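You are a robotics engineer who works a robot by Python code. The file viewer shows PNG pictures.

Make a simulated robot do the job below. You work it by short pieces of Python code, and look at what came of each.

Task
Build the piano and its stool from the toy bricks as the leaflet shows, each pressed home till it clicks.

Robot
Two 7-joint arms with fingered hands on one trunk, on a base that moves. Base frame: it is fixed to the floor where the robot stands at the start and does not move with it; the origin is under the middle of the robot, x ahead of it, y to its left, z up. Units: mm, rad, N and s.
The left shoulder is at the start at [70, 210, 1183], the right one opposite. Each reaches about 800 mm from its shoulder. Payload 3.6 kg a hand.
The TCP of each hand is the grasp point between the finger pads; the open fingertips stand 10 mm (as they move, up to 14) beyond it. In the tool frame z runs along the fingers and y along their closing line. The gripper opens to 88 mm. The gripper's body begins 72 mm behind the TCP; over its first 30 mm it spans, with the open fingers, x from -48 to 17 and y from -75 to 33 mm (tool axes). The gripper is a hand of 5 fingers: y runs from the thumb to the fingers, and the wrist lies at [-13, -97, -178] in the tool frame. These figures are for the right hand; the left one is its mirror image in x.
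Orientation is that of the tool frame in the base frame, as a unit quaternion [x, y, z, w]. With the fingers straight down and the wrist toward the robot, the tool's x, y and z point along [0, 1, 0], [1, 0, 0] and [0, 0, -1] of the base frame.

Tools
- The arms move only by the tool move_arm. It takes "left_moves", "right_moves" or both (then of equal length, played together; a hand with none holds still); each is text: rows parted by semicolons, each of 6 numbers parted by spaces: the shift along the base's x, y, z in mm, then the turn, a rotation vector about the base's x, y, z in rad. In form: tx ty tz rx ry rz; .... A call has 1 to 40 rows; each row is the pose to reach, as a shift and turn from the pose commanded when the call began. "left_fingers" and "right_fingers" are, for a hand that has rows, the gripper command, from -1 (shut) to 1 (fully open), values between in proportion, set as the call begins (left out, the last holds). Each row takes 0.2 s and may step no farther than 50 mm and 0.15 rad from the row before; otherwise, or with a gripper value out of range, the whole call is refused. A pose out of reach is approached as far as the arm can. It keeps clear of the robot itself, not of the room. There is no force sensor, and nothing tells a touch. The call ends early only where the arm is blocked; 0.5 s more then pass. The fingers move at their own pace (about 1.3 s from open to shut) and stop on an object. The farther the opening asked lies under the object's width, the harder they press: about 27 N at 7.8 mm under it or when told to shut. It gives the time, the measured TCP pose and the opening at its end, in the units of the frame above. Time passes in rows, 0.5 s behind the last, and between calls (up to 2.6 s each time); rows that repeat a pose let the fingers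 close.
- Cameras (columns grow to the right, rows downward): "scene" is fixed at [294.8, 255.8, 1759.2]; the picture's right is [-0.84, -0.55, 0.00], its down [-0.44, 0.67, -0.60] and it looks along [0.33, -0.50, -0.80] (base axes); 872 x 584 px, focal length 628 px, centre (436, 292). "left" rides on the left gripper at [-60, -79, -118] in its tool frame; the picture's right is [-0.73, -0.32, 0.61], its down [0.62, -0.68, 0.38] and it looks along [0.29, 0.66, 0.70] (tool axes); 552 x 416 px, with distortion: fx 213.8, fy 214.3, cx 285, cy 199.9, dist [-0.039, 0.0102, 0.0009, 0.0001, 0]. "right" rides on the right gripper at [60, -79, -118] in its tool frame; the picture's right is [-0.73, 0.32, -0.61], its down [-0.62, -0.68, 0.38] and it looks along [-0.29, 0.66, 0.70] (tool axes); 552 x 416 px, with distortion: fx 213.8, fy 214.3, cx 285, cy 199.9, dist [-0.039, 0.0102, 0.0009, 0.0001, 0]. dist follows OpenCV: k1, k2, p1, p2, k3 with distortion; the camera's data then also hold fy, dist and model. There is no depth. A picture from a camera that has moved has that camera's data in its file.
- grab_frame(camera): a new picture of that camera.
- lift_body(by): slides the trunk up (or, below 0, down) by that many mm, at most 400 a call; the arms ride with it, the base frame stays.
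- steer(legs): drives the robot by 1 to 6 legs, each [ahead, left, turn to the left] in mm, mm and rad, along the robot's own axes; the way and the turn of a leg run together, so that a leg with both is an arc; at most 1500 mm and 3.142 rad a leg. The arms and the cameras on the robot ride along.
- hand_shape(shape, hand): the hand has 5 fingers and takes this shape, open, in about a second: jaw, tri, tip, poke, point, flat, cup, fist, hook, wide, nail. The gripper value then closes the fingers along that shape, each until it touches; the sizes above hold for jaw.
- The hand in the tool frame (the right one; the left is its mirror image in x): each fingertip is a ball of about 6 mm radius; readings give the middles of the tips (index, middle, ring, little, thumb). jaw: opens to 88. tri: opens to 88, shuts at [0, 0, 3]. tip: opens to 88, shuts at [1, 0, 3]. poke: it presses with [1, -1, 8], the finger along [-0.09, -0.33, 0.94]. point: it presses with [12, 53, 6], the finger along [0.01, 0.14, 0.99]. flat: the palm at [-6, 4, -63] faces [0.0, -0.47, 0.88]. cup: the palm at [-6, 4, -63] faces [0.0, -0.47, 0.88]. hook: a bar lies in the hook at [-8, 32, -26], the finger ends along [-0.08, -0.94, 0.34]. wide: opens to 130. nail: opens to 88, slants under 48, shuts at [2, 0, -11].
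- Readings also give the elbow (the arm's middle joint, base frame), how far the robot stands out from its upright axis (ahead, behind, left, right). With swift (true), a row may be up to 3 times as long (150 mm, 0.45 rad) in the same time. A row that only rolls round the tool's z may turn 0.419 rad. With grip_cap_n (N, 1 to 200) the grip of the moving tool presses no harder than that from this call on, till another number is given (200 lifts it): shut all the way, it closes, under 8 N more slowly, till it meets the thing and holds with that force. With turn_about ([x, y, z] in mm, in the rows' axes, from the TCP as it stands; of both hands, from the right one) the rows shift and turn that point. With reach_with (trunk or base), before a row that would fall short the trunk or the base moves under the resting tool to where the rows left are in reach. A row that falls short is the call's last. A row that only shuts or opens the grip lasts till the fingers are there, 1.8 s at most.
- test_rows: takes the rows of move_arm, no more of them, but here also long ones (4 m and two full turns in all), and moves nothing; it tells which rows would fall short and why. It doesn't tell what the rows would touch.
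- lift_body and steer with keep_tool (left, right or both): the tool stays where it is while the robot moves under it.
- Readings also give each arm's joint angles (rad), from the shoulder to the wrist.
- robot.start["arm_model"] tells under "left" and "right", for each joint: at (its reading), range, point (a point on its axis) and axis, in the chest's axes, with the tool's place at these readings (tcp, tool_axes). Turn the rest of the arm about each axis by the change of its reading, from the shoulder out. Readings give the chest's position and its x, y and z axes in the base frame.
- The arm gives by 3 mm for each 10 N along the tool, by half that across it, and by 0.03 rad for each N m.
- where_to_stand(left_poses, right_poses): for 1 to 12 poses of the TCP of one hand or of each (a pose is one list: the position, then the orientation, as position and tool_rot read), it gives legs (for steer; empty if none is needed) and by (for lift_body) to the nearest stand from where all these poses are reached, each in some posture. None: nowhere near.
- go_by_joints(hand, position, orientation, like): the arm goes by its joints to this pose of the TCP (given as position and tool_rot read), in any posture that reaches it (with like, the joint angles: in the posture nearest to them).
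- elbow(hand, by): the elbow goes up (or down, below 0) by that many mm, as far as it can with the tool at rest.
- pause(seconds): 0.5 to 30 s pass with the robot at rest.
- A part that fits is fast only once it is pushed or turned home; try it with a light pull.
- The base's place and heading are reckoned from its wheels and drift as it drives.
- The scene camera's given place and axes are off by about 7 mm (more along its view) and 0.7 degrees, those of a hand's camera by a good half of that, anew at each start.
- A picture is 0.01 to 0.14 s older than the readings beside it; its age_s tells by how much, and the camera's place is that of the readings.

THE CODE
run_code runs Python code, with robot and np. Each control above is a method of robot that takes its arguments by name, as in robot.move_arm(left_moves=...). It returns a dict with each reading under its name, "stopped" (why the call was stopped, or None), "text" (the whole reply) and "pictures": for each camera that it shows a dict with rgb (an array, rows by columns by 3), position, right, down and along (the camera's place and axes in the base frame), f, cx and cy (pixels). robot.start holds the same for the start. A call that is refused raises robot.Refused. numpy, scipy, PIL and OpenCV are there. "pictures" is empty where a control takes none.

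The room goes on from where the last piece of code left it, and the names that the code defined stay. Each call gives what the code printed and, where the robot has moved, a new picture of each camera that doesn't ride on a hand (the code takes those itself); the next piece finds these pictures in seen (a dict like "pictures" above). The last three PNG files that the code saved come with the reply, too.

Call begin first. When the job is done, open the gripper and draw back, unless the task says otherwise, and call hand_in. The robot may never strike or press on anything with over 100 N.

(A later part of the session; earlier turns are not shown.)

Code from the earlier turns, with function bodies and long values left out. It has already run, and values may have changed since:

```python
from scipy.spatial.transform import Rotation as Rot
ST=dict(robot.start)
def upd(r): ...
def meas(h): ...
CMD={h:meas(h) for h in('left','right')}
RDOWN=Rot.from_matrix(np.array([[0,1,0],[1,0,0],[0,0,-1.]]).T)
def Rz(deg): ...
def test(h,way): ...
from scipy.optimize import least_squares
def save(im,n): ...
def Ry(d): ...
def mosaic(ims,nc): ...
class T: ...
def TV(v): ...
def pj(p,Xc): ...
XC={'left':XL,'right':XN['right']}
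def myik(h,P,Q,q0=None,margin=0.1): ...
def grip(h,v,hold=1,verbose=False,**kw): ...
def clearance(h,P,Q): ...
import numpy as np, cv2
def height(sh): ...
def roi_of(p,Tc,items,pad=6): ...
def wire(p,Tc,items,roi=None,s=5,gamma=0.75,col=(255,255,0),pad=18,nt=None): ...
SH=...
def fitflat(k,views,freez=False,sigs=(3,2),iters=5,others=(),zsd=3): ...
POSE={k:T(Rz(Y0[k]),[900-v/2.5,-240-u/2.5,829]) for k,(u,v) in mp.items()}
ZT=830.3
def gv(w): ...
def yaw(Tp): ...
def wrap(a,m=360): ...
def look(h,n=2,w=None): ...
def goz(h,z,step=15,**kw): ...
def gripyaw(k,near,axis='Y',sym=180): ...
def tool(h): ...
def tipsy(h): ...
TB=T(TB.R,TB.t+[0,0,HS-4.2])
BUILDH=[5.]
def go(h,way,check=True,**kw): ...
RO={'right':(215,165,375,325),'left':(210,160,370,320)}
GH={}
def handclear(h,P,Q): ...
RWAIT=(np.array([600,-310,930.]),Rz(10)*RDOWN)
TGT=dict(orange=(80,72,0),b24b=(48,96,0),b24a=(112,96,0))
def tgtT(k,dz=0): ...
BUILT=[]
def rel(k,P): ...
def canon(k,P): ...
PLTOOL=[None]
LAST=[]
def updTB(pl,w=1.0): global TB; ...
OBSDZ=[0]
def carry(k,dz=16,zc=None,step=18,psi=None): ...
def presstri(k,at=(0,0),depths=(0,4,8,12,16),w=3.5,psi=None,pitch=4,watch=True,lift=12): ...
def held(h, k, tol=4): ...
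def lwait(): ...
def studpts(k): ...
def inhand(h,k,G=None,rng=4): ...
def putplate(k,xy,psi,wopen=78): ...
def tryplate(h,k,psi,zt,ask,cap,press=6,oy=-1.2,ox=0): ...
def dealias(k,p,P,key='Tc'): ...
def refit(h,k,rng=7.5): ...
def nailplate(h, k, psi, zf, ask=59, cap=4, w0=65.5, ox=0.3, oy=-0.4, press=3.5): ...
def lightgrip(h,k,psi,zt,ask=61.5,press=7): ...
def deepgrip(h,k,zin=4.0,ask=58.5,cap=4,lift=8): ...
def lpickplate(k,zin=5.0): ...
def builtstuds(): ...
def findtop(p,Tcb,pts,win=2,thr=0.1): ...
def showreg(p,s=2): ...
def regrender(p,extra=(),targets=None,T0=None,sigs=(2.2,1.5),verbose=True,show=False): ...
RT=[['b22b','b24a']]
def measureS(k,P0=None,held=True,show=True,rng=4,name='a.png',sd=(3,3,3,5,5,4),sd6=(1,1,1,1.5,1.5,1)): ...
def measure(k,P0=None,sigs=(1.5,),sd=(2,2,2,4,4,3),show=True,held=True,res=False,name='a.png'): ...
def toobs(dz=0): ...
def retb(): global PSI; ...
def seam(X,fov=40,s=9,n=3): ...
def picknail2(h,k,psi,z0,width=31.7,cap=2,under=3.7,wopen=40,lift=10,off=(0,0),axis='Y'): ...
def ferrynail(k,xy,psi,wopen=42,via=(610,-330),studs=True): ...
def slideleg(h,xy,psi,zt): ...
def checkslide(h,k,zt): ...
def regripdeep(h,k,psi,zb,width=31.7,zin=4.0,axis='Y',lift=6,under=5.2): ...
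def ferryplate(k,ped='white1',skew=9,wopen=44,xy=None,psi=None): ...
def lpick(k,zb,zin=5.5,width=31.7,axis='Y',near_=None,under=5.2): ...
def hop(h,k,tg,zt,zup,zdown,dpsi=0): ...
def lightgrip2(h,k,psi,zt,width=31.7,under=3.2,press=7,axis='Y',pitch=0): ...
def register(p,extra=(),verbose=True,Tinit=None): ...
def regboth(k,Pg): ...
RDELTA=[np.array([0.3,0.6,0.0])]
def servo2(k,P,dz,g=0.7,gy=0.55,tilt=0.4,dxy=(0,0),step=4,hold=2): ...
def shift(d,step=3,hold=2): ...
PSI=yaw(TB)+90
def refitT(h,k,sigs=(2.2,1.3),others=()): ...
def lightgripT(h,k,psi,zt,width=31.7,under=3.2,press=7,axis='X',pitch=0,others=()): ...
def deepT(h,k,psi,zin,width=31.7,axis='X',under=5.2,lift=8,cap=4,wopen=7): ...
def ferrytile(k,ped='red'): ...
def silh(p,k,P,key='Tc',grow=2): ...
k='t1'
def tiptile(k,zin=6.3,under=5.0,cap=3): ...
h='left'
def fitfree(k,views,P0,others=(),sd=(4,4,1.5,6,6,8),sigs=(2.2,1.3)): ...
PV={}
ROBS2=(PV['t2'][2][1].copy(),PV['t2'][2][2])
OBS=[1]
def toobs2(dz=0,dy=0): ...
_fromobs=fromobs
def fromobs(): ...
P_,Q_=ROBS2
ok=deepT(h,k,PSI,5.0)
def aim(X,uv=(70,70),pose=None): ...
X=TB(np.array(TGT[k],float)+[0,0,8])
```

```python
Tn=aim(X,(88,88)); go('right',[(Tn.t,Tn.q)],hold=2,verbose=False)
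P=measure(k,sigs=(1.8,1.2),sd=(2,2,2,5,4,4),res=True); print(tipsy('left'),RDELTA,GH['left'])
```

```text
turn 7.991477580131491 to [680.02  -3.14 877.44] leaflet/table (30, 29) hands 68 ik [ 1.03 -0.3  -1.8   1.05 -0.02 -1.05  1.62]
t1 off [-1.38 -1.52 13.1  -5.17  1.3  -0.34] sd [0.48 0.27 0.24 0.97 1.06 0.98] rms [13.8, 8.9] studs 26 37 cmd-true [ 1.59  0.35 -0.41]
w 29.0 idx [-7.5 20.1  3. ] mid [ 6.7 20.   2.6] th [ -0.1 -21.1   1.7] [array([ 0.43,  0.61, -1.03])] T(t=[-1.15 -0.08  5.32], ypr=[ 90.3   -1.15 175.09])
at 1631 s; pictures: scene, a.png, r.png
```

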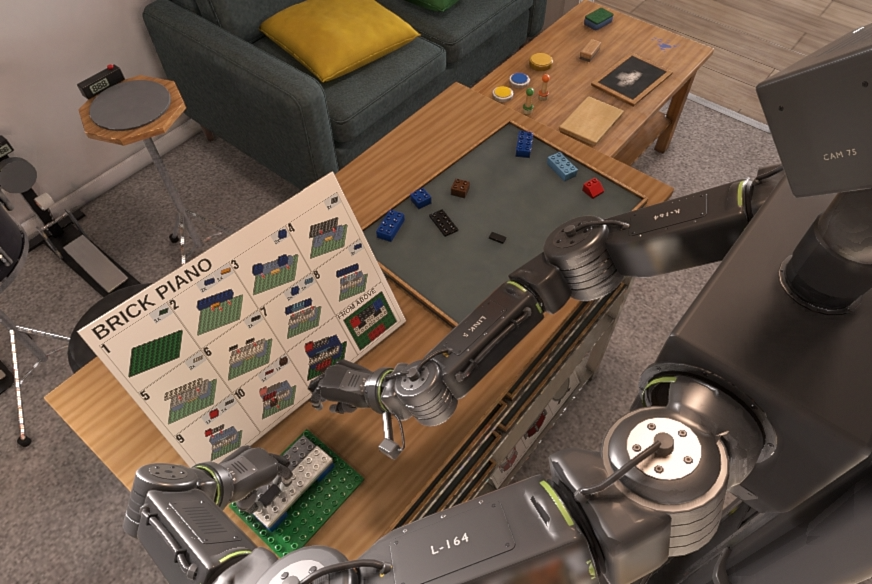

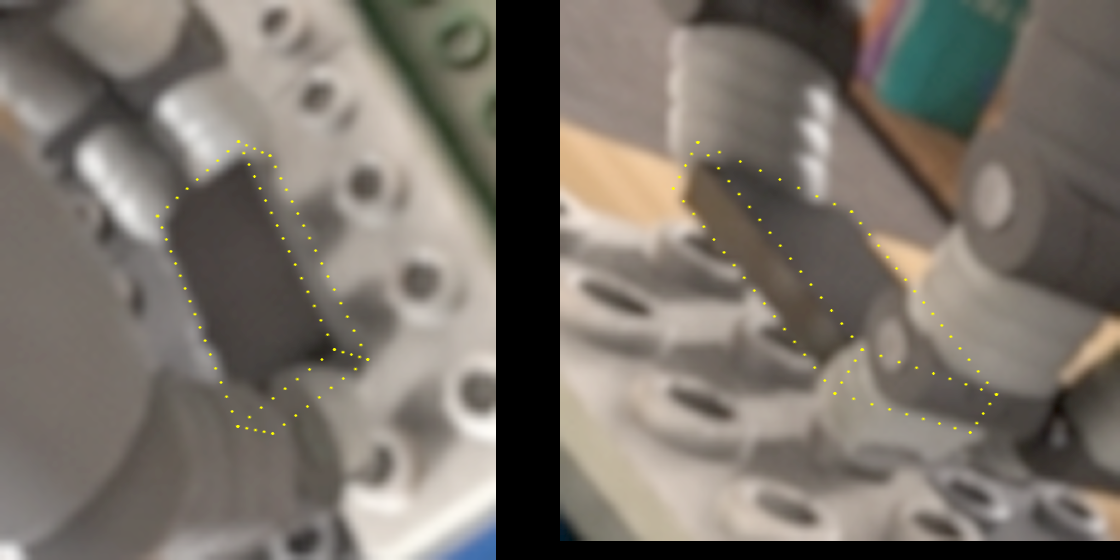

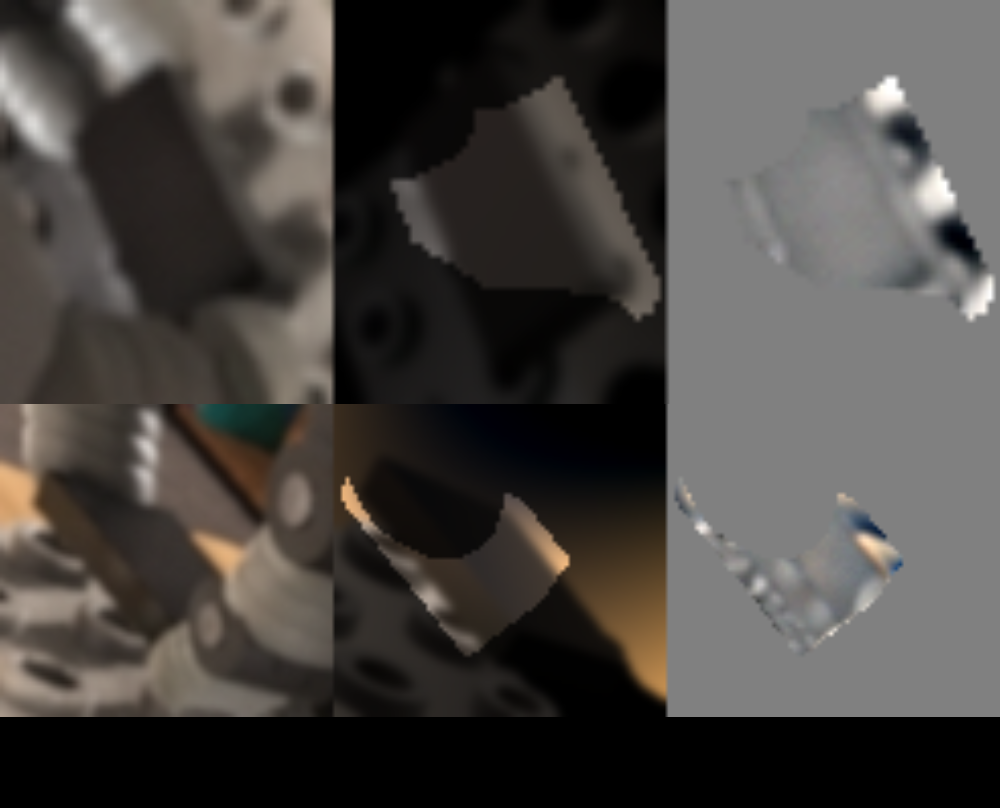

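```python
from scipy.ndimage import map_coordinates
def seg(a,b,n): return [(np.array(a,float)+(np.array(b,float)-np.array(a,float))*s,np.array(b,float)-np.array(a,float)) for s in np.linspace(0,1,n)]
hx,hy,hz=15.85,7.85,6.4
EDG={'left':seg((-7,hy,hz),(11,hy,hz),10)+seg((-9,-hy,hz),(13,-hy,hz),11)+seg((hx,-3,hz),(hx,3,hz),4),
     'right':seg((-14,-hy,0),(7,-hy,0),9)+seg((-14,-hy,hz),(7,-hy,hz),9)+seg((-12,hy,hz),(0,hy,hz),6)+seg((-hx,-hy,1.5),(-hx,-hy,5),4)+seg((-hx,-6.5,hz),(-hx,-4,hz),2)+seg((-hx,4.5,hz),(-hx,6.5,hz),2)}
def edgefit(k,views,P0,edges=None,sd=(1.5,1.5,1.5,5,3,3),wins=(2.5,1.8,1.2),key='Tcb',show='a.png'):
    edges=edges or EDG; P0=canon(k,P0); C=T(t=[0,0,height(SH[k])/2]); un=lambda x:P0*C*TV(x)*C.inv(); x=np.zeros(6); sd=np.array(sd,float)
    for win in wins:
        obs=[]
        for p in views:
            I=p['rgb'].astype(np.float32); M=p[key].inv()*un(x); o=[]
            for X,d in edges[p['name']]:
                u=pj(p,M(X)); t=pj(p,M(X+0.3*d/np.linalg.norm(d)))-u; t/=np.linalg.norm(t); n=np.array([-t[1],t[0]])
                ss=np.arange(-win-1,win+1.01,0.1); pts=u+ss[:,None,None]*n+np.array([-0.7,0,0.7])[None,:,None]*t
                prof=np.stack([map_coordinates(I[...,c],[pts[...,1],pts[...,0]],order=3,mode='nearest').mean(1) for c in range(3)],1)
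                g=np.linalg.norm(prof[10:]-prof[:-10],axis=1); s_=ss[5:-5]; g2=g*np.exp(-0.5*(s_/(1.2*win))**2); j=g2.argmax()
                while 0<j<len(g)-1 and max(g[j-1],g[j+1])>g[j]: j+=1 if g[j+1]>g[j-1] else -1
                if abs(s_[j])>win or g[j]<3: continue
                o.append((X,u+s_[j]*n,n,min(1,g[j]/12)))
            obs.append(o)
        def res(x): return np.concatenate([[w*((pj(p,(p[key].inv()*un(x))(X))-u)@n) for X,u,n,w in o] for p,o in zip(views,obs)])
        def f(x):
            r=res(x)/0.35; return np.r_[np.sign(r)*np.sqrt(2*np.log1p(r*r/2)),x/sd]
        s=least_squares(f,x); x=s.x
    cov=np.linalg.inv(s.jac.T@s.jac); P=un(x); print(k,'edges',rel(k,P),'sd',np.sqrt(np.diag(cov)),'n',[len(o) for o in obs],'px',round(np.median(np.abs(res(x)))*1.48,2))
    if show:
        ims=[]
        for p,o in zip(views,obs):
            roi=roi_of(p,p[key],[(SH[k],P)],12); sc=600/max(roi[2]-roi[0],roi[3]-roi[1]); im=np.ascontiguousarray(wire(p,p[key],[(SH[k],P)],roi=roi,s=sc,gamma=.55))
            for X,u,n,w in o: cv2.circle(im,tuple(int(v) for v in np.round((u-np.array(roi[:2])+0.5)*sc-0.5)),2,(255,0,0),-1)
            ims.append(im)
        save(mosaic(ims,len(ims)),show)
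    return P
Pe=edgefit(k,LAST,P)
Pe=edgefit(k,LAST,Pe)
```

```text
t1 edges [-1.06 -0.85 11.87 -3.19  3.78  1.17] sd [0.27 0.09 0.11 0.54 1.02 0.91] n [25, 25] px 0.29
t1 edges [-0.93 -0.86 11.86 -3.33  4.52  1.67] sd [0.27 0.09 0.1  0.55 1.   0.88] n [25, 25] px 0.3
at 1631 s; pictures: a.png
```

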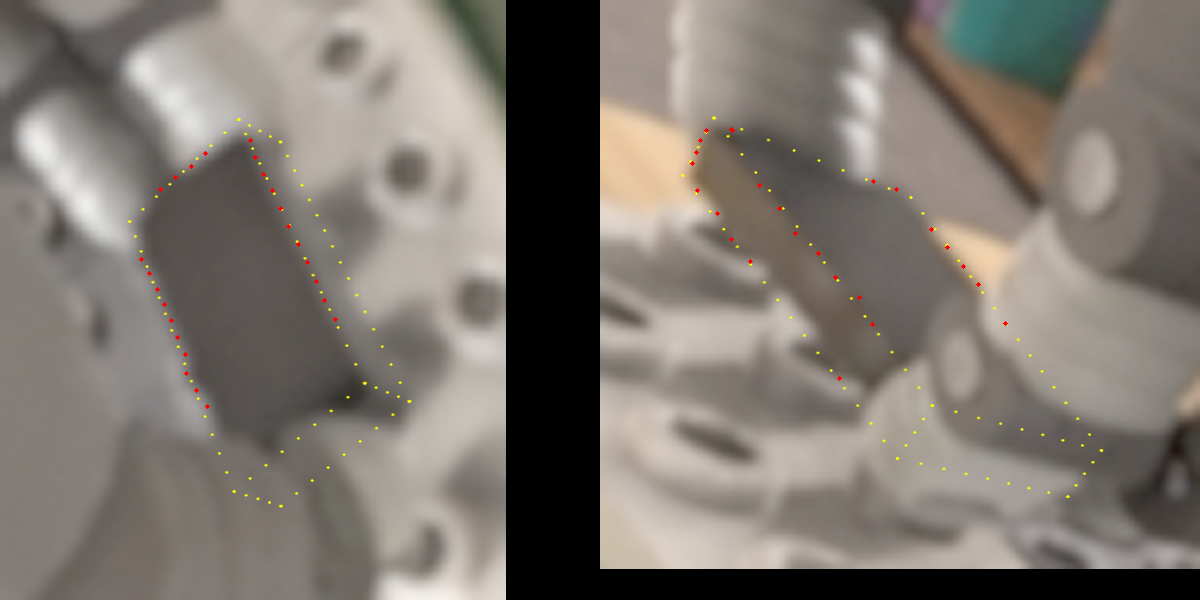

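```python
def measureT(k,P0=None,held=True,show='a.png',edges=None,**kw):
    pl,pr=regboth(k,P0 or TB.inv()*tool('left')*GH['left'])
    if P0 is None: P0=PLTOOL[0]*GH['left']
    P=edgefit(k,[pl,pr],P0,edges=edges,show=show,**kw)
    if held: GH['left']=PLTOOL[0].inv()*P
    LAST[:]=[pl,pr]; return P
P=Pe
servo2(k,P,10,g=1,gy=.6,tilt=.7); P=measureT(k,wins=(2,1.4,1.2),show=None)
servo2(k,P,8,g=.8,gy=.5,tilt=.6); print('err',meas('left')[0]-CMD['left'][0]); P=measureT(k,wins=(2,1.4,1.2)); print(GH['left'])
```

```text
t1 edges [ 0.6   0.39 10.69  3.35  2.44  4.44] sd [0.31 0.09 0.11 0.6  1.02 0.93] n [22, 27] px 0.32
err [-1.48  0.73  1.27]
t1 edges [-0.19 -0.06  8.31 -0.42 -0.18  0.73] sd [0.38 0.09 0.14 0.63 1.29 0.97] n [19, 19] px 0.37
T(t=[-0.45  0.68  6.63], ypr=[ 85.88  -4.56 179.35])
at 1633 s; pictures: scene, a.png
```

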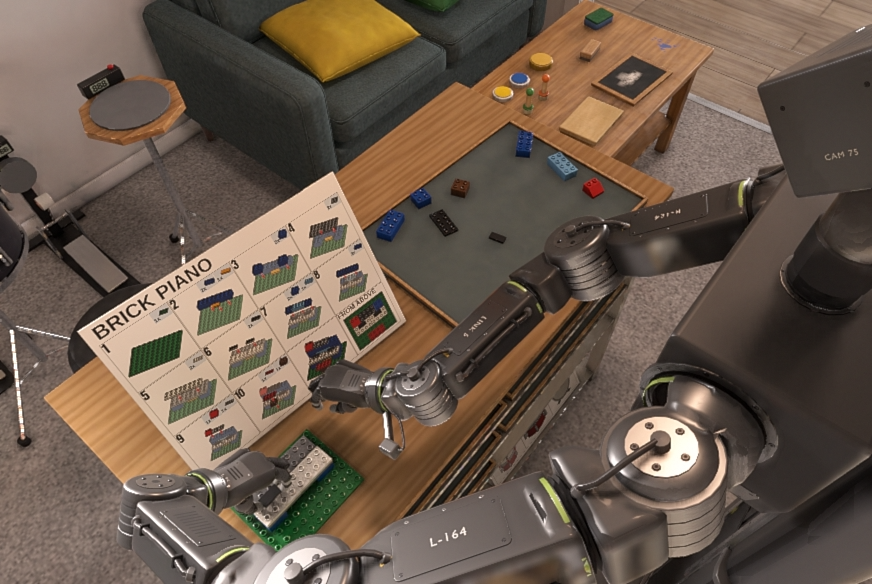

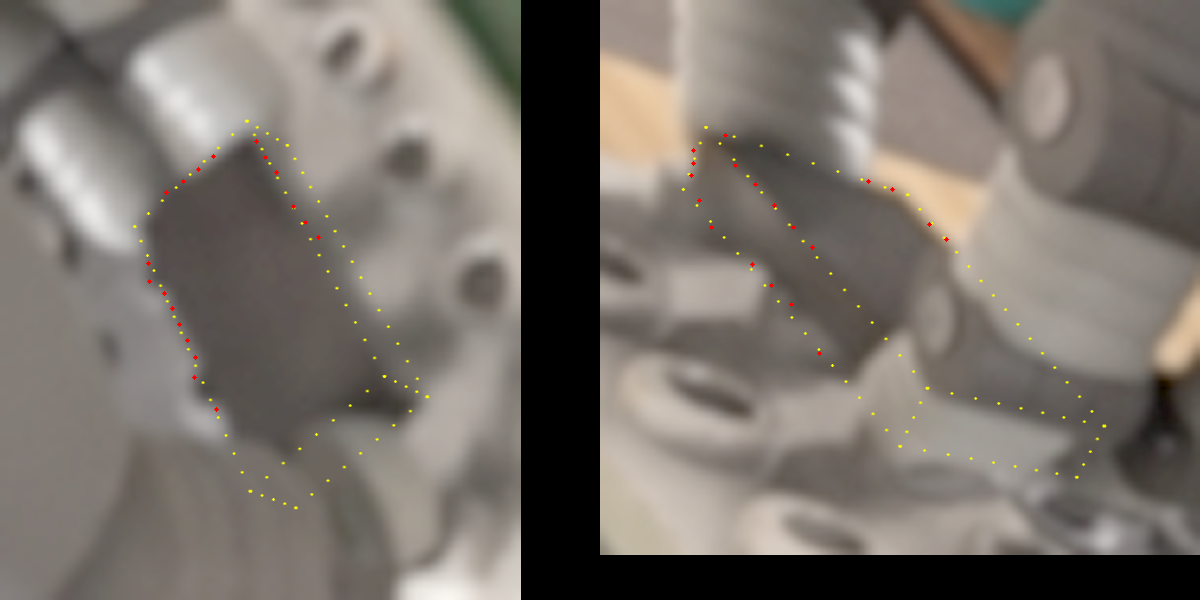

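```python
shift([0,0,-2.4],step=1.2); print('err',meas('left')[0]-CMD['left'][0]); P=measureT(k,wins=(1.8,1.3,1.2)); print(GH['left'])
```

```text
err [-1.58  0.83  3.37]
t1 edges [-0.76  0.16  8.13  0.91 -1.26 -0.84] sd [0.4  0.1  0.15 0.68 1.41 1.04] n [18, 19] px 0.5
T(t=[-0.16  0.24  6.33], ypr=[  87.48   -3.26 -179.47])
at 1634 s; pictures: scene, a.png
```

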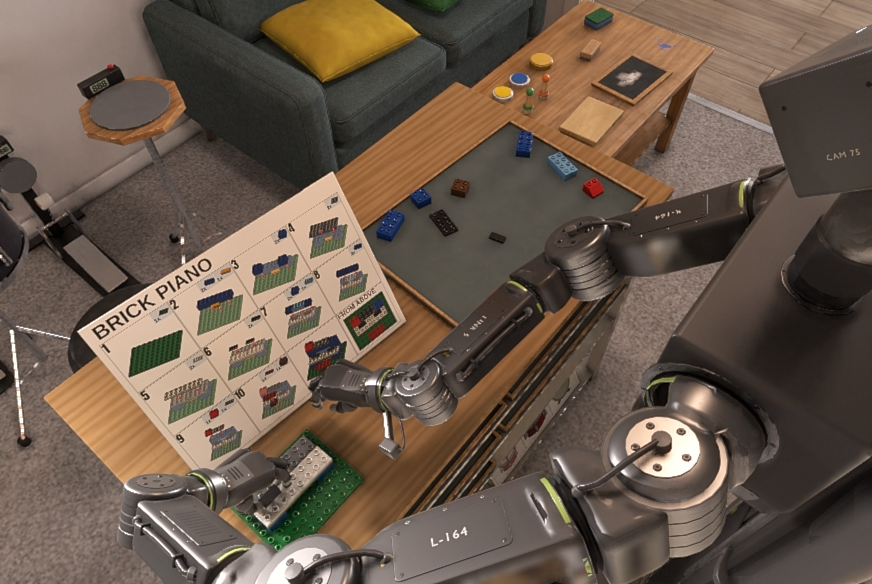

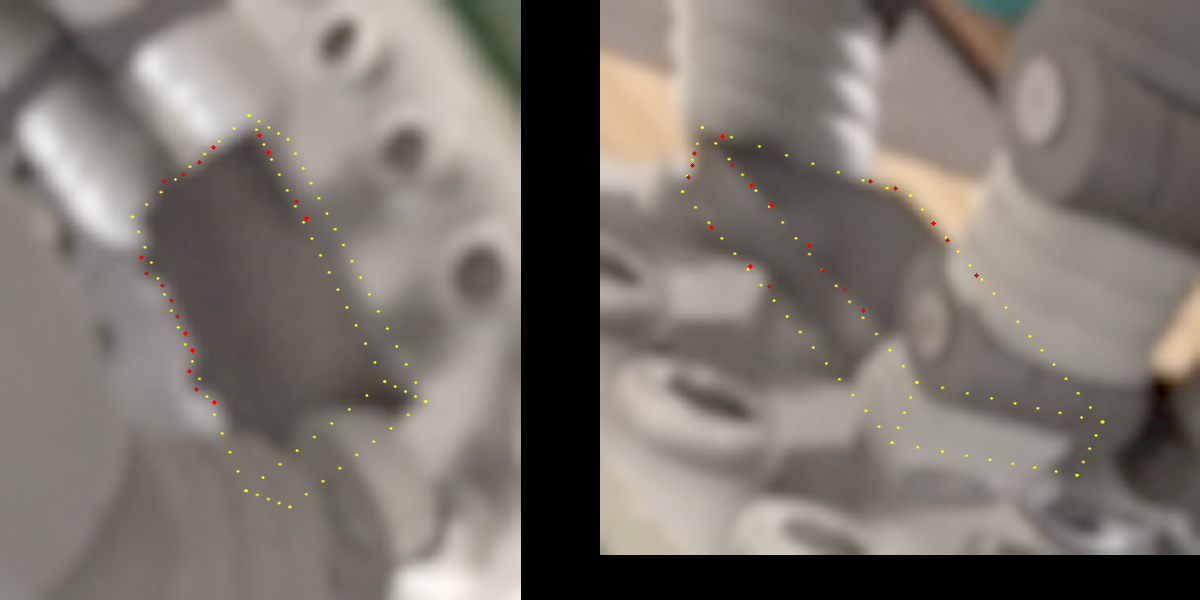

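```python
shift([0.1,0,2.5],step=1.3); print('err',meas('left')[0]-CMD['left'][0]); P=measureT(k,wins=(1.8,1.3,1.2),sd=(1,1,1,2,1.5,1.5)); e=rel(k,P)
print(GH['left'])
```

```text
err [-1.87  0.73  0.97]
t1 edges [-0.68 -0.02  8.33  1.27 -1.38 -1.65] sd [0.29 0.09 0.13 0.62 0.97 0.73] n [20, 23] px 0.52
T(t=[-0.05  0.1   6.35], ypr=[  88.3    -3.16 -179.12])
at 1635 s; pictures: scene, a.png
```

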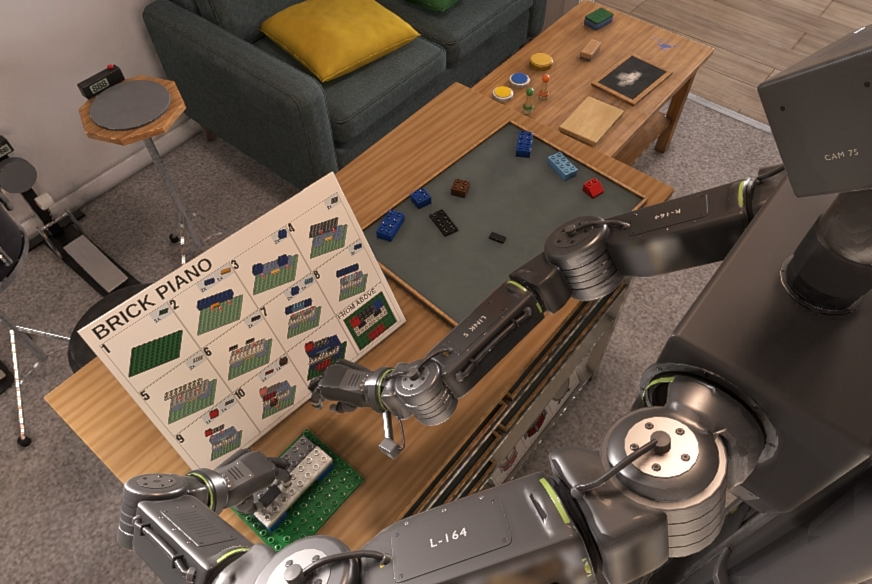

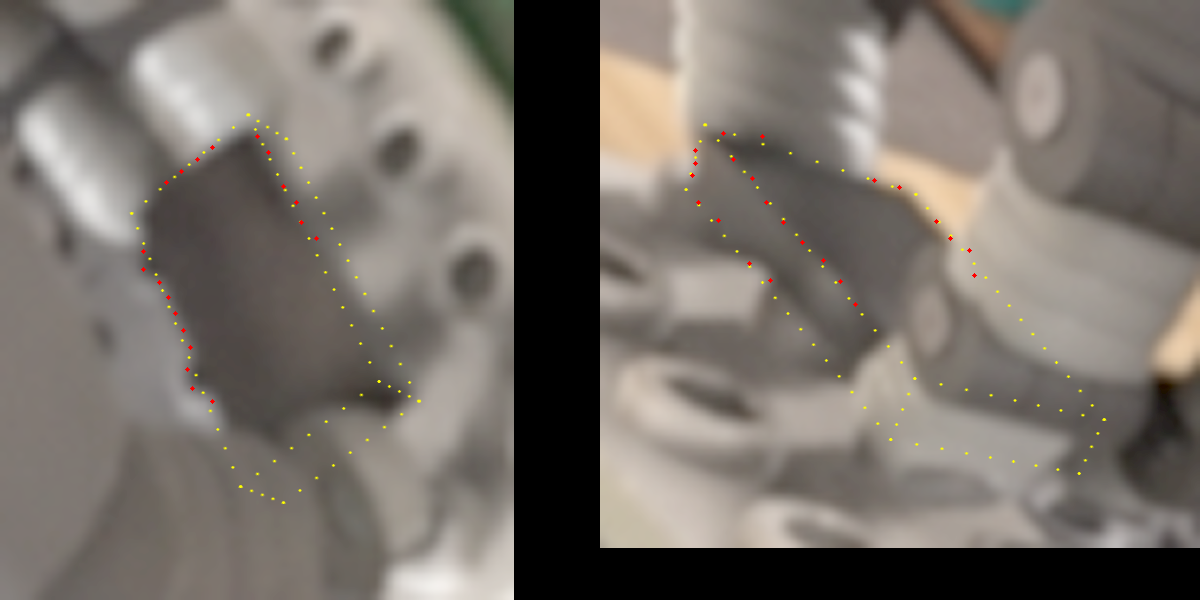

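```python
grip('left',gv(33),hold=4); print(tipsy('left'))
goz('left',CMD['left'][0][2]+2,verbose=False); grip('left',gv(40),hold=2); goz('left',CMD['left'][0][2]+18,step=6,hold=1,verbose=False)
EDGF={'left':seg((-13,hy,hz),(13,hy,hz),11)+seg((-13,-hy,hz),(13,-hy,hz),11)+seg((hx,-6,hz),(hx,6,hz),6)+seg((-hx,-6,hz),(-hx,0,hz),4),
      'right':seg((-14,-hy,hz),(14,-hy,hz),11)+seg((-14,hy,hz),(14,hy,hz),11)+seg((-hx,-6,hz),(-hx,6,hz),6)+seg((hx,-6,hz),(hx,6,hz),6)+seg((hx,-6,0),(hx,6,0),4)+seg((-12,-hy,0),(12,-hy,0),6)+seg((hx,hy,1.5),(hx,hy,5),3)}
P=measureT(k,P0=tgtT(k,3.9),held=False,edges=EDGF,sd=(1.5,1.5,1.5,5,3,3))
```

```text
w 32.8 idx [-7.5 23.2  4. ] mid [ 6.9 22.   2.7] th [ -1.4 -21.9   1.9]
t1 edges [-0.41 -0.63  3.46 -0.01 -1.8  -2.63] sd [0.12 0.11 0.09 0.57 0.3  0.49] n [17, 37] px 0.31
at 1640 s; pictures: scene, a.png
```

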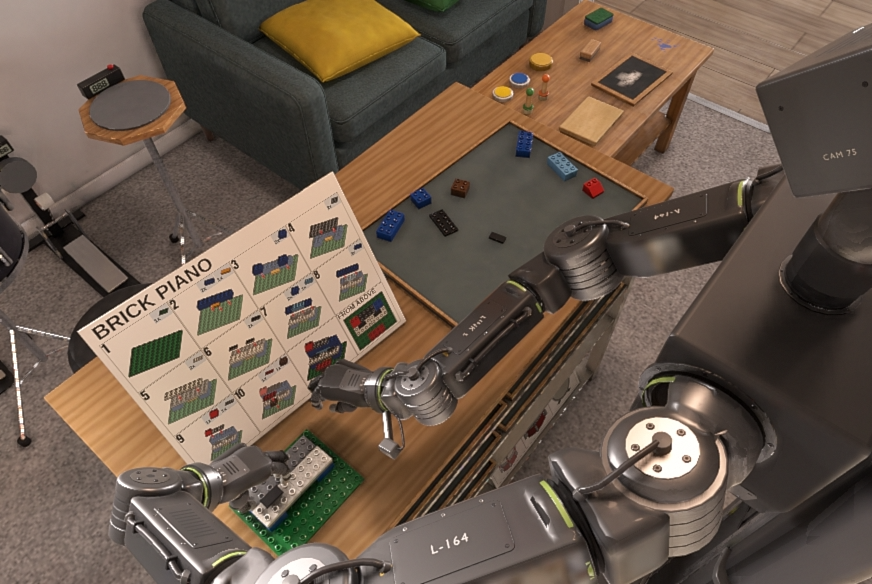

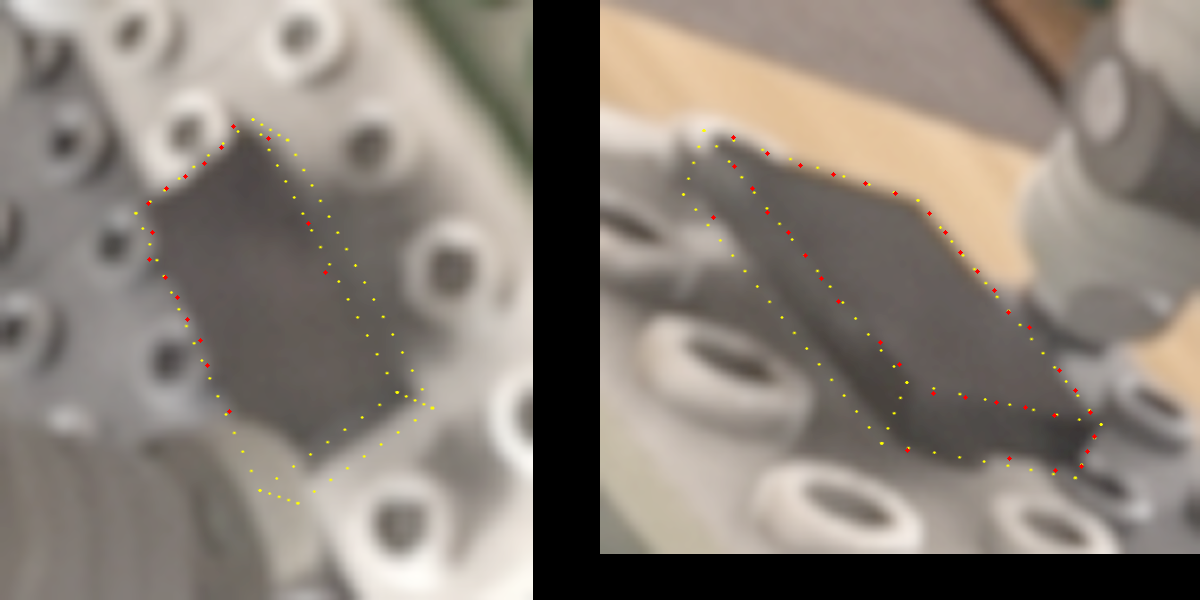

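```python
updTB(LAST[0]); PSI=yaw(TB)+90
goz('left',CMD['left'][0][2]+6,verbose=False); upd(robot.hand_shape(shape='tip',hand='left'))
ims=presstri(k,at=(0,0.8),depths=(-3,-1.5,0,1.5),w=2,psi=PSI-90,pitch=3)
save(mosaic(ims,2),'e.png')
shift([-8,22,6],step=10)
P=measureT(k,P0=tgtT(k,2.5),held=False,edges=EDGF,sd=(1.5,1.5,2.5,5,3,3),wins=(3,2,1.2))
```

```text
t1 (0, 0.8) d-3: z+3.2 F1 | d-1.5: z+1.8 F1 | d0: z+0.5 F2 | d1.5: z-0.0 F5 | w 3.0 idx [-1.   7.5  3.4] mid [  6.9  -3.2 -40.2] th [-0.4 -7.4  1.9]
t1 edges [-0.27 -1.77  1.94 -2.93  3.6   2.99] sd [0.13 0.1  0.09 0.54 0.34 0.43] n [23, 43] px 0.51
at 1653 s; pictures: scene, e.png, a.png
```

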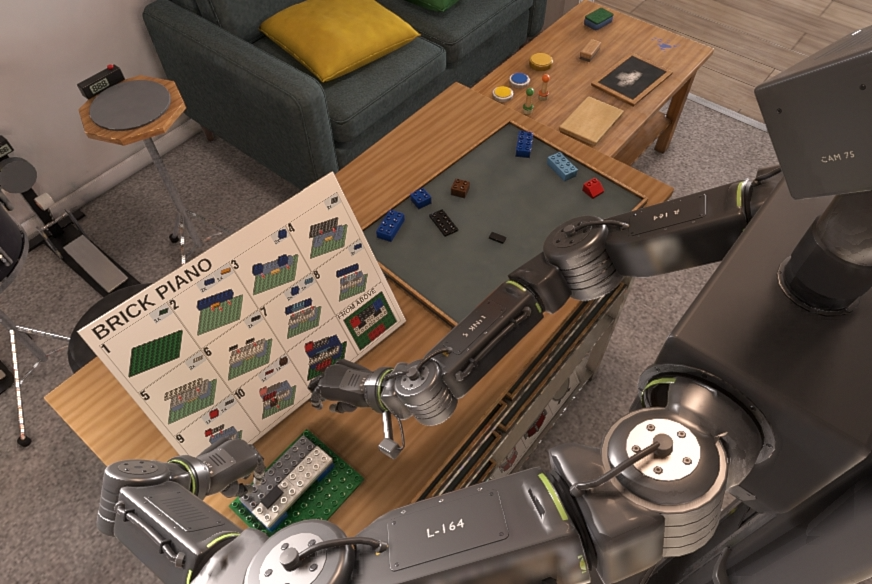

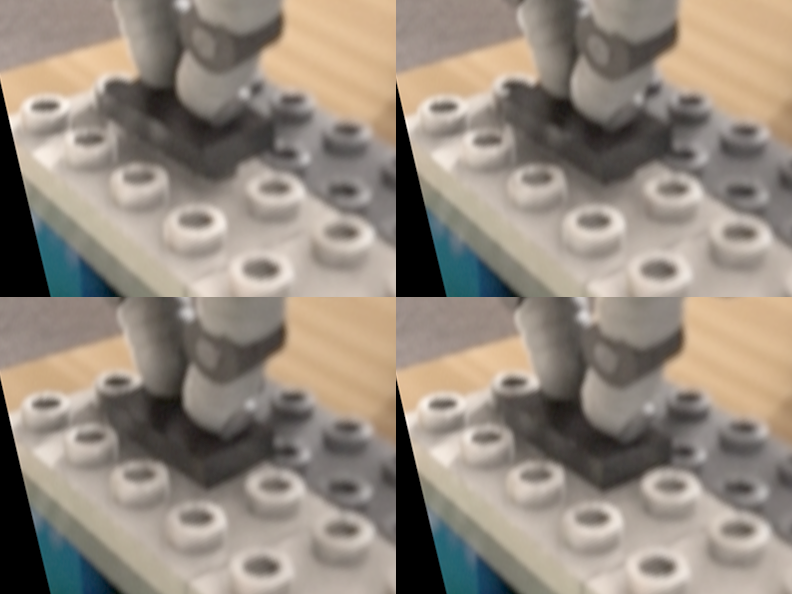

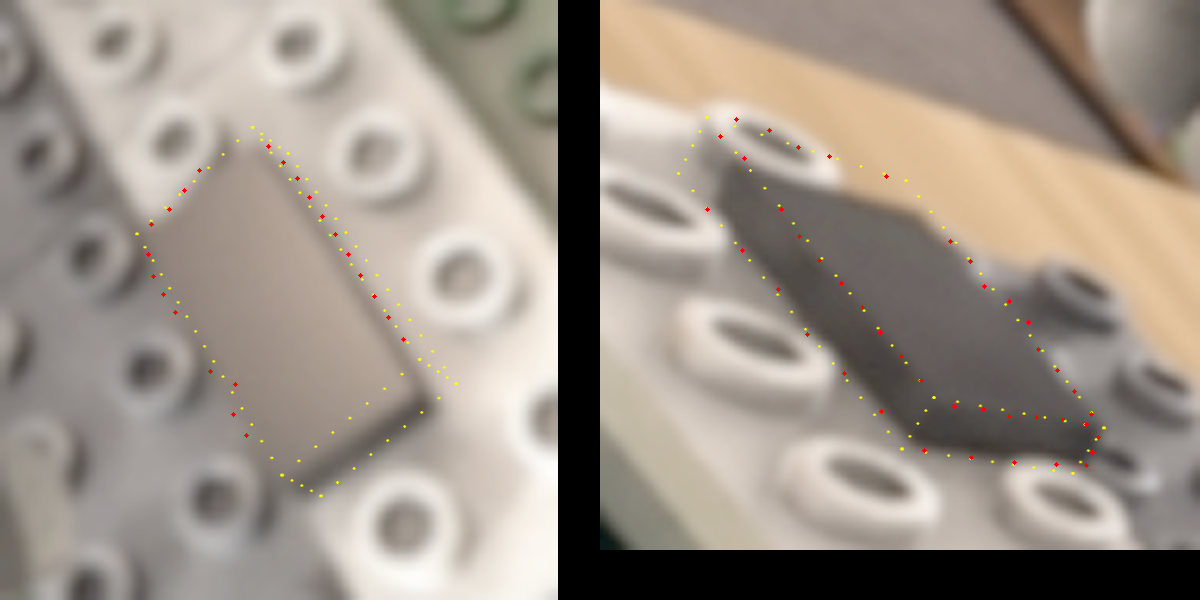

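```python
retb()
ims=presstri(k,at=(0,0.8),depths=(1,4,7),w=2,psi=PSI-90,pitch=3)
shift([-8,22,6],step=10)
P=measureT(k,P0=tgtT(k,0),held=False,edges=EDGF,sd=(1.5,1.5,1.5,5,3,3),wins=(1.8,1.3,1.2))
P=measure(k,P0=tgtT(k,0),held=False,sd=(1,1,1.5,3,3,2),show=False)
save(seam((48,72,33),fov=34,s=14),'e.png')
```

```text
t1 (0, 0.8) d1: z-0.4 F2 | d4: z-0.8 F11 | d7: z-0.2 F23 | w 3.9 idx [-1.   7.   2.6] mid [  6.9  -3.2 -40.2] th [ 0.  -7.5  3.1]
t1 edges [ 0.1  -0.03 -0.27 -2.06  0.4  -0.53] sd [0.1  0.09 0.08 0.49 0.27 0.44] n [23, 40] px 0.29
t1 off [ 0.08  0.18 -0.49  0.77  1.09  0.35] sd [0.09 0.06 0.08 0.62 0.34 0.24] rms [8.2, 7.8] studs 46 41 cmd-true [0.3  0.05 0.04]
at 1662 s; pictures: scene, a.png, e.png
```

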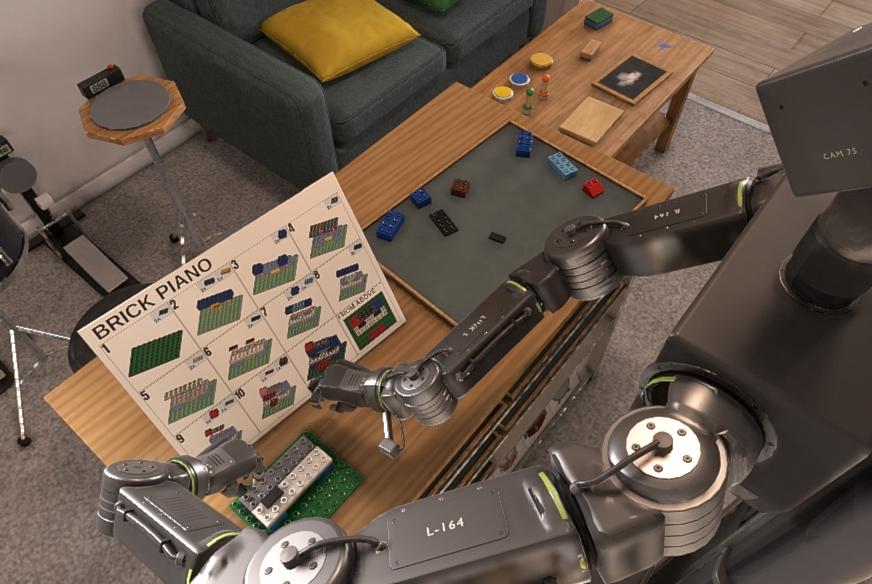

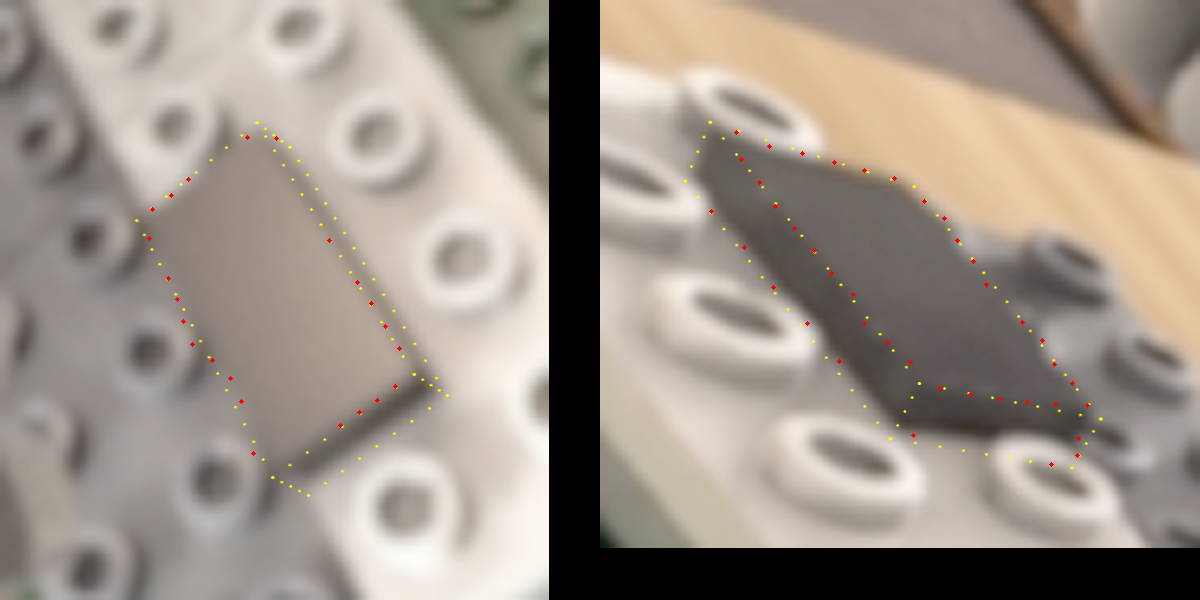

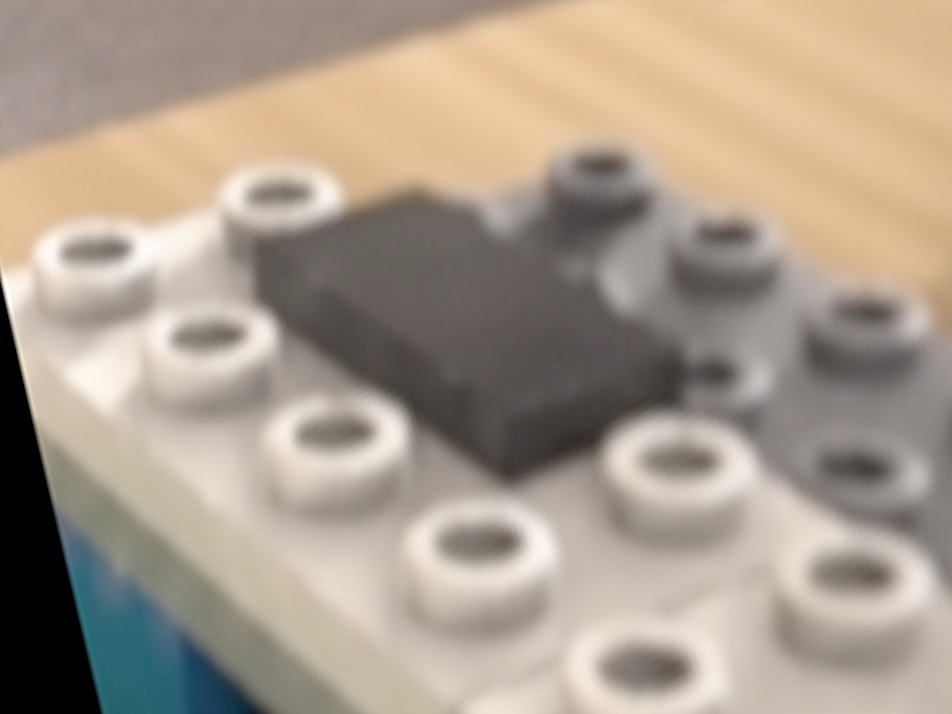

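```python
BUILT.append('t1'); updTB(LAST[0]); PSI=yaw(TB)+90; BUILDH[0]=39; print(TB)
lwait(); fromobs(); upd(robot.hand_shape(shape='tri',hand='left'))
h='right'; k2='t2'
go(h,[((680,-420,900),Rz(10)*RDOWN),((750,-475,872),Rz(20)*RDOWN)],step=35,hold=2,fingers=gv(46),verbose=False)
p=refit(h,'blk'); print(POSE['blk']); fitflat('blk',[p],sigs=(1.5,))
save(wire(p,p['Tc'],[(SH['blk'],POSE['blk'])],s=3,gamma=.5,pad=50),'r.png')
lightgripT(h,k2,5.5,837.3,press=0,pitch=1)
psb=gripyaw('blk',60); c=POSE['blk'].t[:2]-62*Rz(psb).apply([1,0,0])[:2]; print(psb,c)
go(h,[(np.r_[CMD[h][0][:2],838.5],None),(np.r_[c,838.8],Rz(psb)*Ry(-1)*RDOWN)],step=8,astep=0.07,hold=1,verbose=False)
p=look(h); save(wire(p,p['Tc'],[(SH[k2],tool(h)*GH[h]),(SH['blk'],POSE['blk'])],s=3,gamma=.6,pad=40),'a.png')
```

```text
T(t=[594.81 204.21 828.2 ], ypr=[-96.19   0.     0.  ])
blk studs [7] score [np.float32(0.39)] px 0.27 d [ 0.  0. -0.  0.  0. -0.]
T(t=[ 760.15 -456.28  830.3 ], ypr=[-26.94   0.     0.  ])
blk T(t=[ 759.77 -455.92  830.3 ], ypr=[-26.07   0.     0.  ]) d [-0.38  0.36  0.87] sd [0.15 0.14 0.27] rms [5.0]
t2 T(t=[ 649.18 -479.46  830.3 ], ypr=[6.73 0.   0.  ]) d [-1.11  0.03  1.25] sd [0.37 0.26 1.03] rms [2.0]
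down err [ 0.08 -0.31  0.4 ]
w 28.7 idx [ 7.6 19.8  4.5] mid [-7.2 21.3  3.4] th [  0.1 -20.6   3.5] 838.0
63.934365510304275 [ 732.53 -511.61]
at 1679 s; pictures: scene, r.png, e.png, a.png
```

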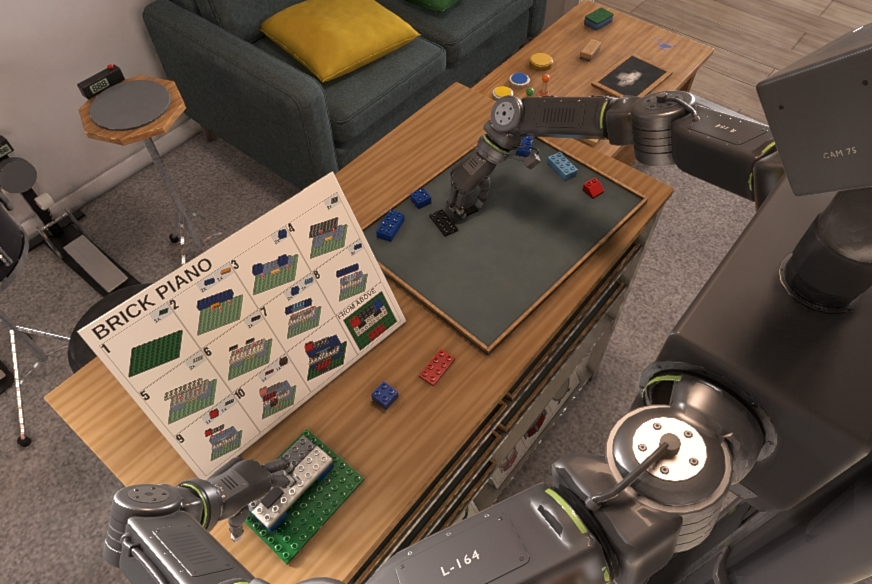

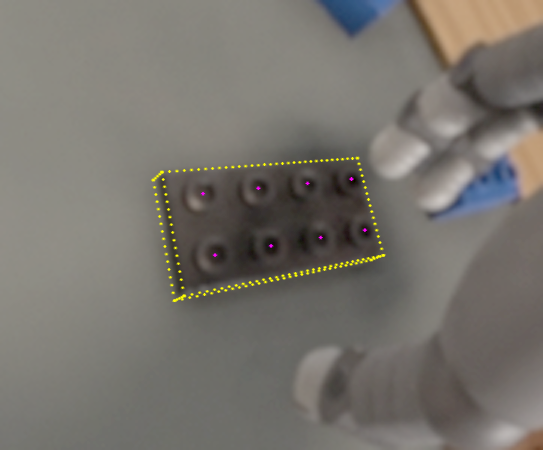

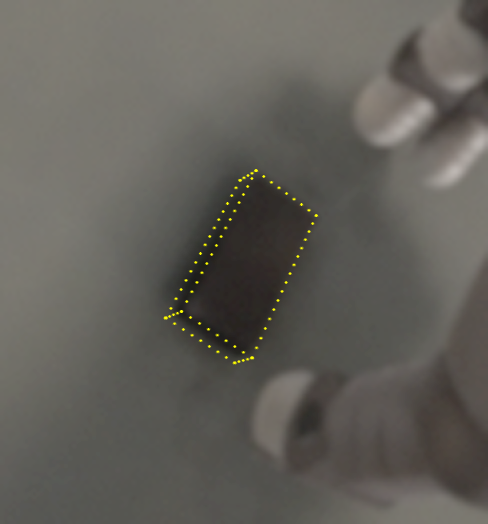

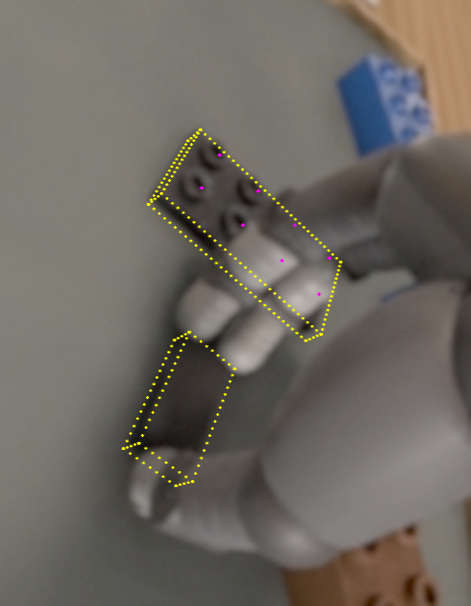

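```python
Pn=tool(h)*GH[h]; POSE[k2]=T(Rz(yaw(Pn)),np.r_[Pn.t[:2],ZT])
grip(h,gv(42),hold=3); goz(h,866,step=10,verbose=False)
go(h,[(np.r_[POSE['blk'].t[:2]+CMD[h][1].apply([-12,0,0])[:2],868],None)],step=25,hold=2,verbose=False)
p=refit(h,'blk',4); fitflat('blk',[p],sigs=(1.5,))
lightgripT(h,k2,psb,838.0,press=7,pitch=1,others=['blk'])
goz(h,844,step=3,hold=1,verbose=False); ok=held(h,k2,3); print(tipsy(h))
if ok:
    hop(h,k2,POSE['blk'].t[:2],844,853.5,849.6,dpsi=wrap(yaw(POSE['blk'])+90-yaw(POSE[k2]),180))
    Pn=tool(h)*GH[h]; POSE[k2]=T(Rz(yaw(Pn)),np.r_[Pn.t[:2],ZT+11])
    grip(h,gv(42),hold=3); go(h,[(CMD[h][0]+[0,0,12],None),(CMD[h][0]+[0,0,20]+CMD[h][1].apply([-14,0,0]),None)],step=8,hold=1,verbose=False)
    p=look(h); fitflat(k2,[p],sigs=(2,1.2),others=['blk'])
    save(wire(p,p['Tc'],[(SH[k2],POSE[k2]),(SH['blk'],POSE['blk'])],s=4,gamma=.5,pad=30),'a.png')
```

```text
blk studs [7] score [np.float32(0.42)] px 0.2 d [-0.  0. -0.  0.  0. -0.]
blk T(t=[ 759.92 -453.33  830.3 ], ypr=[-26.12   0.     0.  ]) d [-0.05  0.24  0.84] sd [0.14 0.14 0.3 ] rms [6.3]
t2 T(t=[ 733.2  -510.17  830.3 ], ypr=[64.62  0.    0.  ]) d [0.91 1.93 0.68] sd [0.24 0.25 0.8 ] rms [2.8]
down err [-0.24  0.28  1.  ]
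w 28.9 idx [ 7.8 21.2  3.6] mid [-6.8 20.9  3.1] th [  0.2 -20.4   1.8] 838.3
 in hand: dz [-3.89] rms [2.6]
w 28.1 idx [ 6.9 20.1  3.4] mid [-7.3 20.4  3. ] th [  0.2 -20.4   1.8]
at 1693 s; pictures: scene, e.png
```

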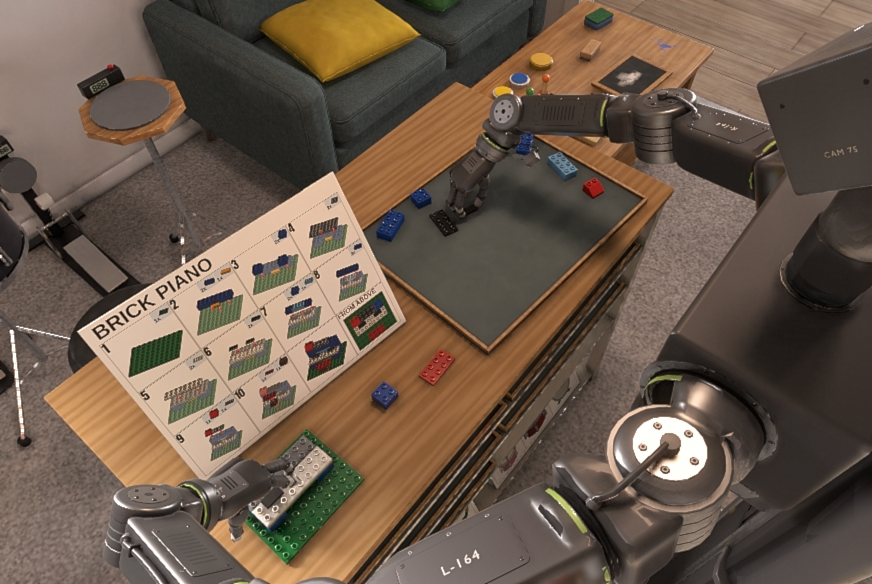

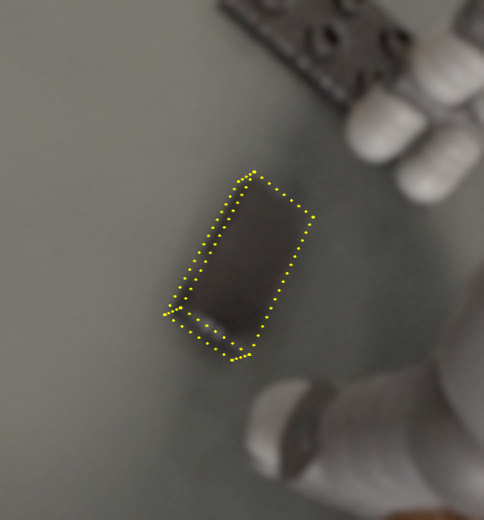

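```python
goz(h,847,step=3,hold=1,verbose=False); p=look(h)
save(mosaic([wire(p,p['Tc'],[(SH[k2],tool(h)*GH[h])],roi=RO[h],s=3.5,gamma=.6),wire(p,p['Tc'],[(SH[k2],POSE[k2])],roi=RO[h],s=3.5,gamma=.6)],2),'r.png')
ok=held(h,k2,3)
if not ok:
    grip(h,gv(44),hold=2)
    lightgripT(h,k2,psb,838.3,press=8,pitch=2.2,under=3.5,others=['blk'])
    goz(h,846,step=2.5,hold=1,verbose=False); ok=held(h,k2,3); print(tipsy(h)); p=look(h)
    save(mosaic([wire(p,p['Tc'],[(SH[k2],tool(h)*GH[h])],roi=RO[h],s=3.5,gamma=.6),wire(p,p['Tc'],[(SH[k2],POSE[k2])],roi=RO[h],s=3.5,gamma=.6)],2),'a.png')
```

```text
in hand: dz [-3.62] rms [2.3]
t2 T(t=[ 734.61 -509.13  830.3 ], ypr=[66.03  0.    0.  ]) d [1.41 1.05 1.41] sd [0.28 0.33 1.2 ] rms [3.5]
down err [-0.41  0.18 -0.1 ]
w 30.6 idx [ 7.2 21.2  2.8] mid [-7.9 21.9  3. ] th [ -0.4 -20.9   1.9] 837.9
 in hand: dz [-3.67] rms [3.6]
w 25.5 idx [ 6.7 20.4  3.6] mid [-6.8 19.8  3.8] th [  0.4 -19.8   3.6]
at 1703 s; pictures: scene, r.png, e.png, a.png
```

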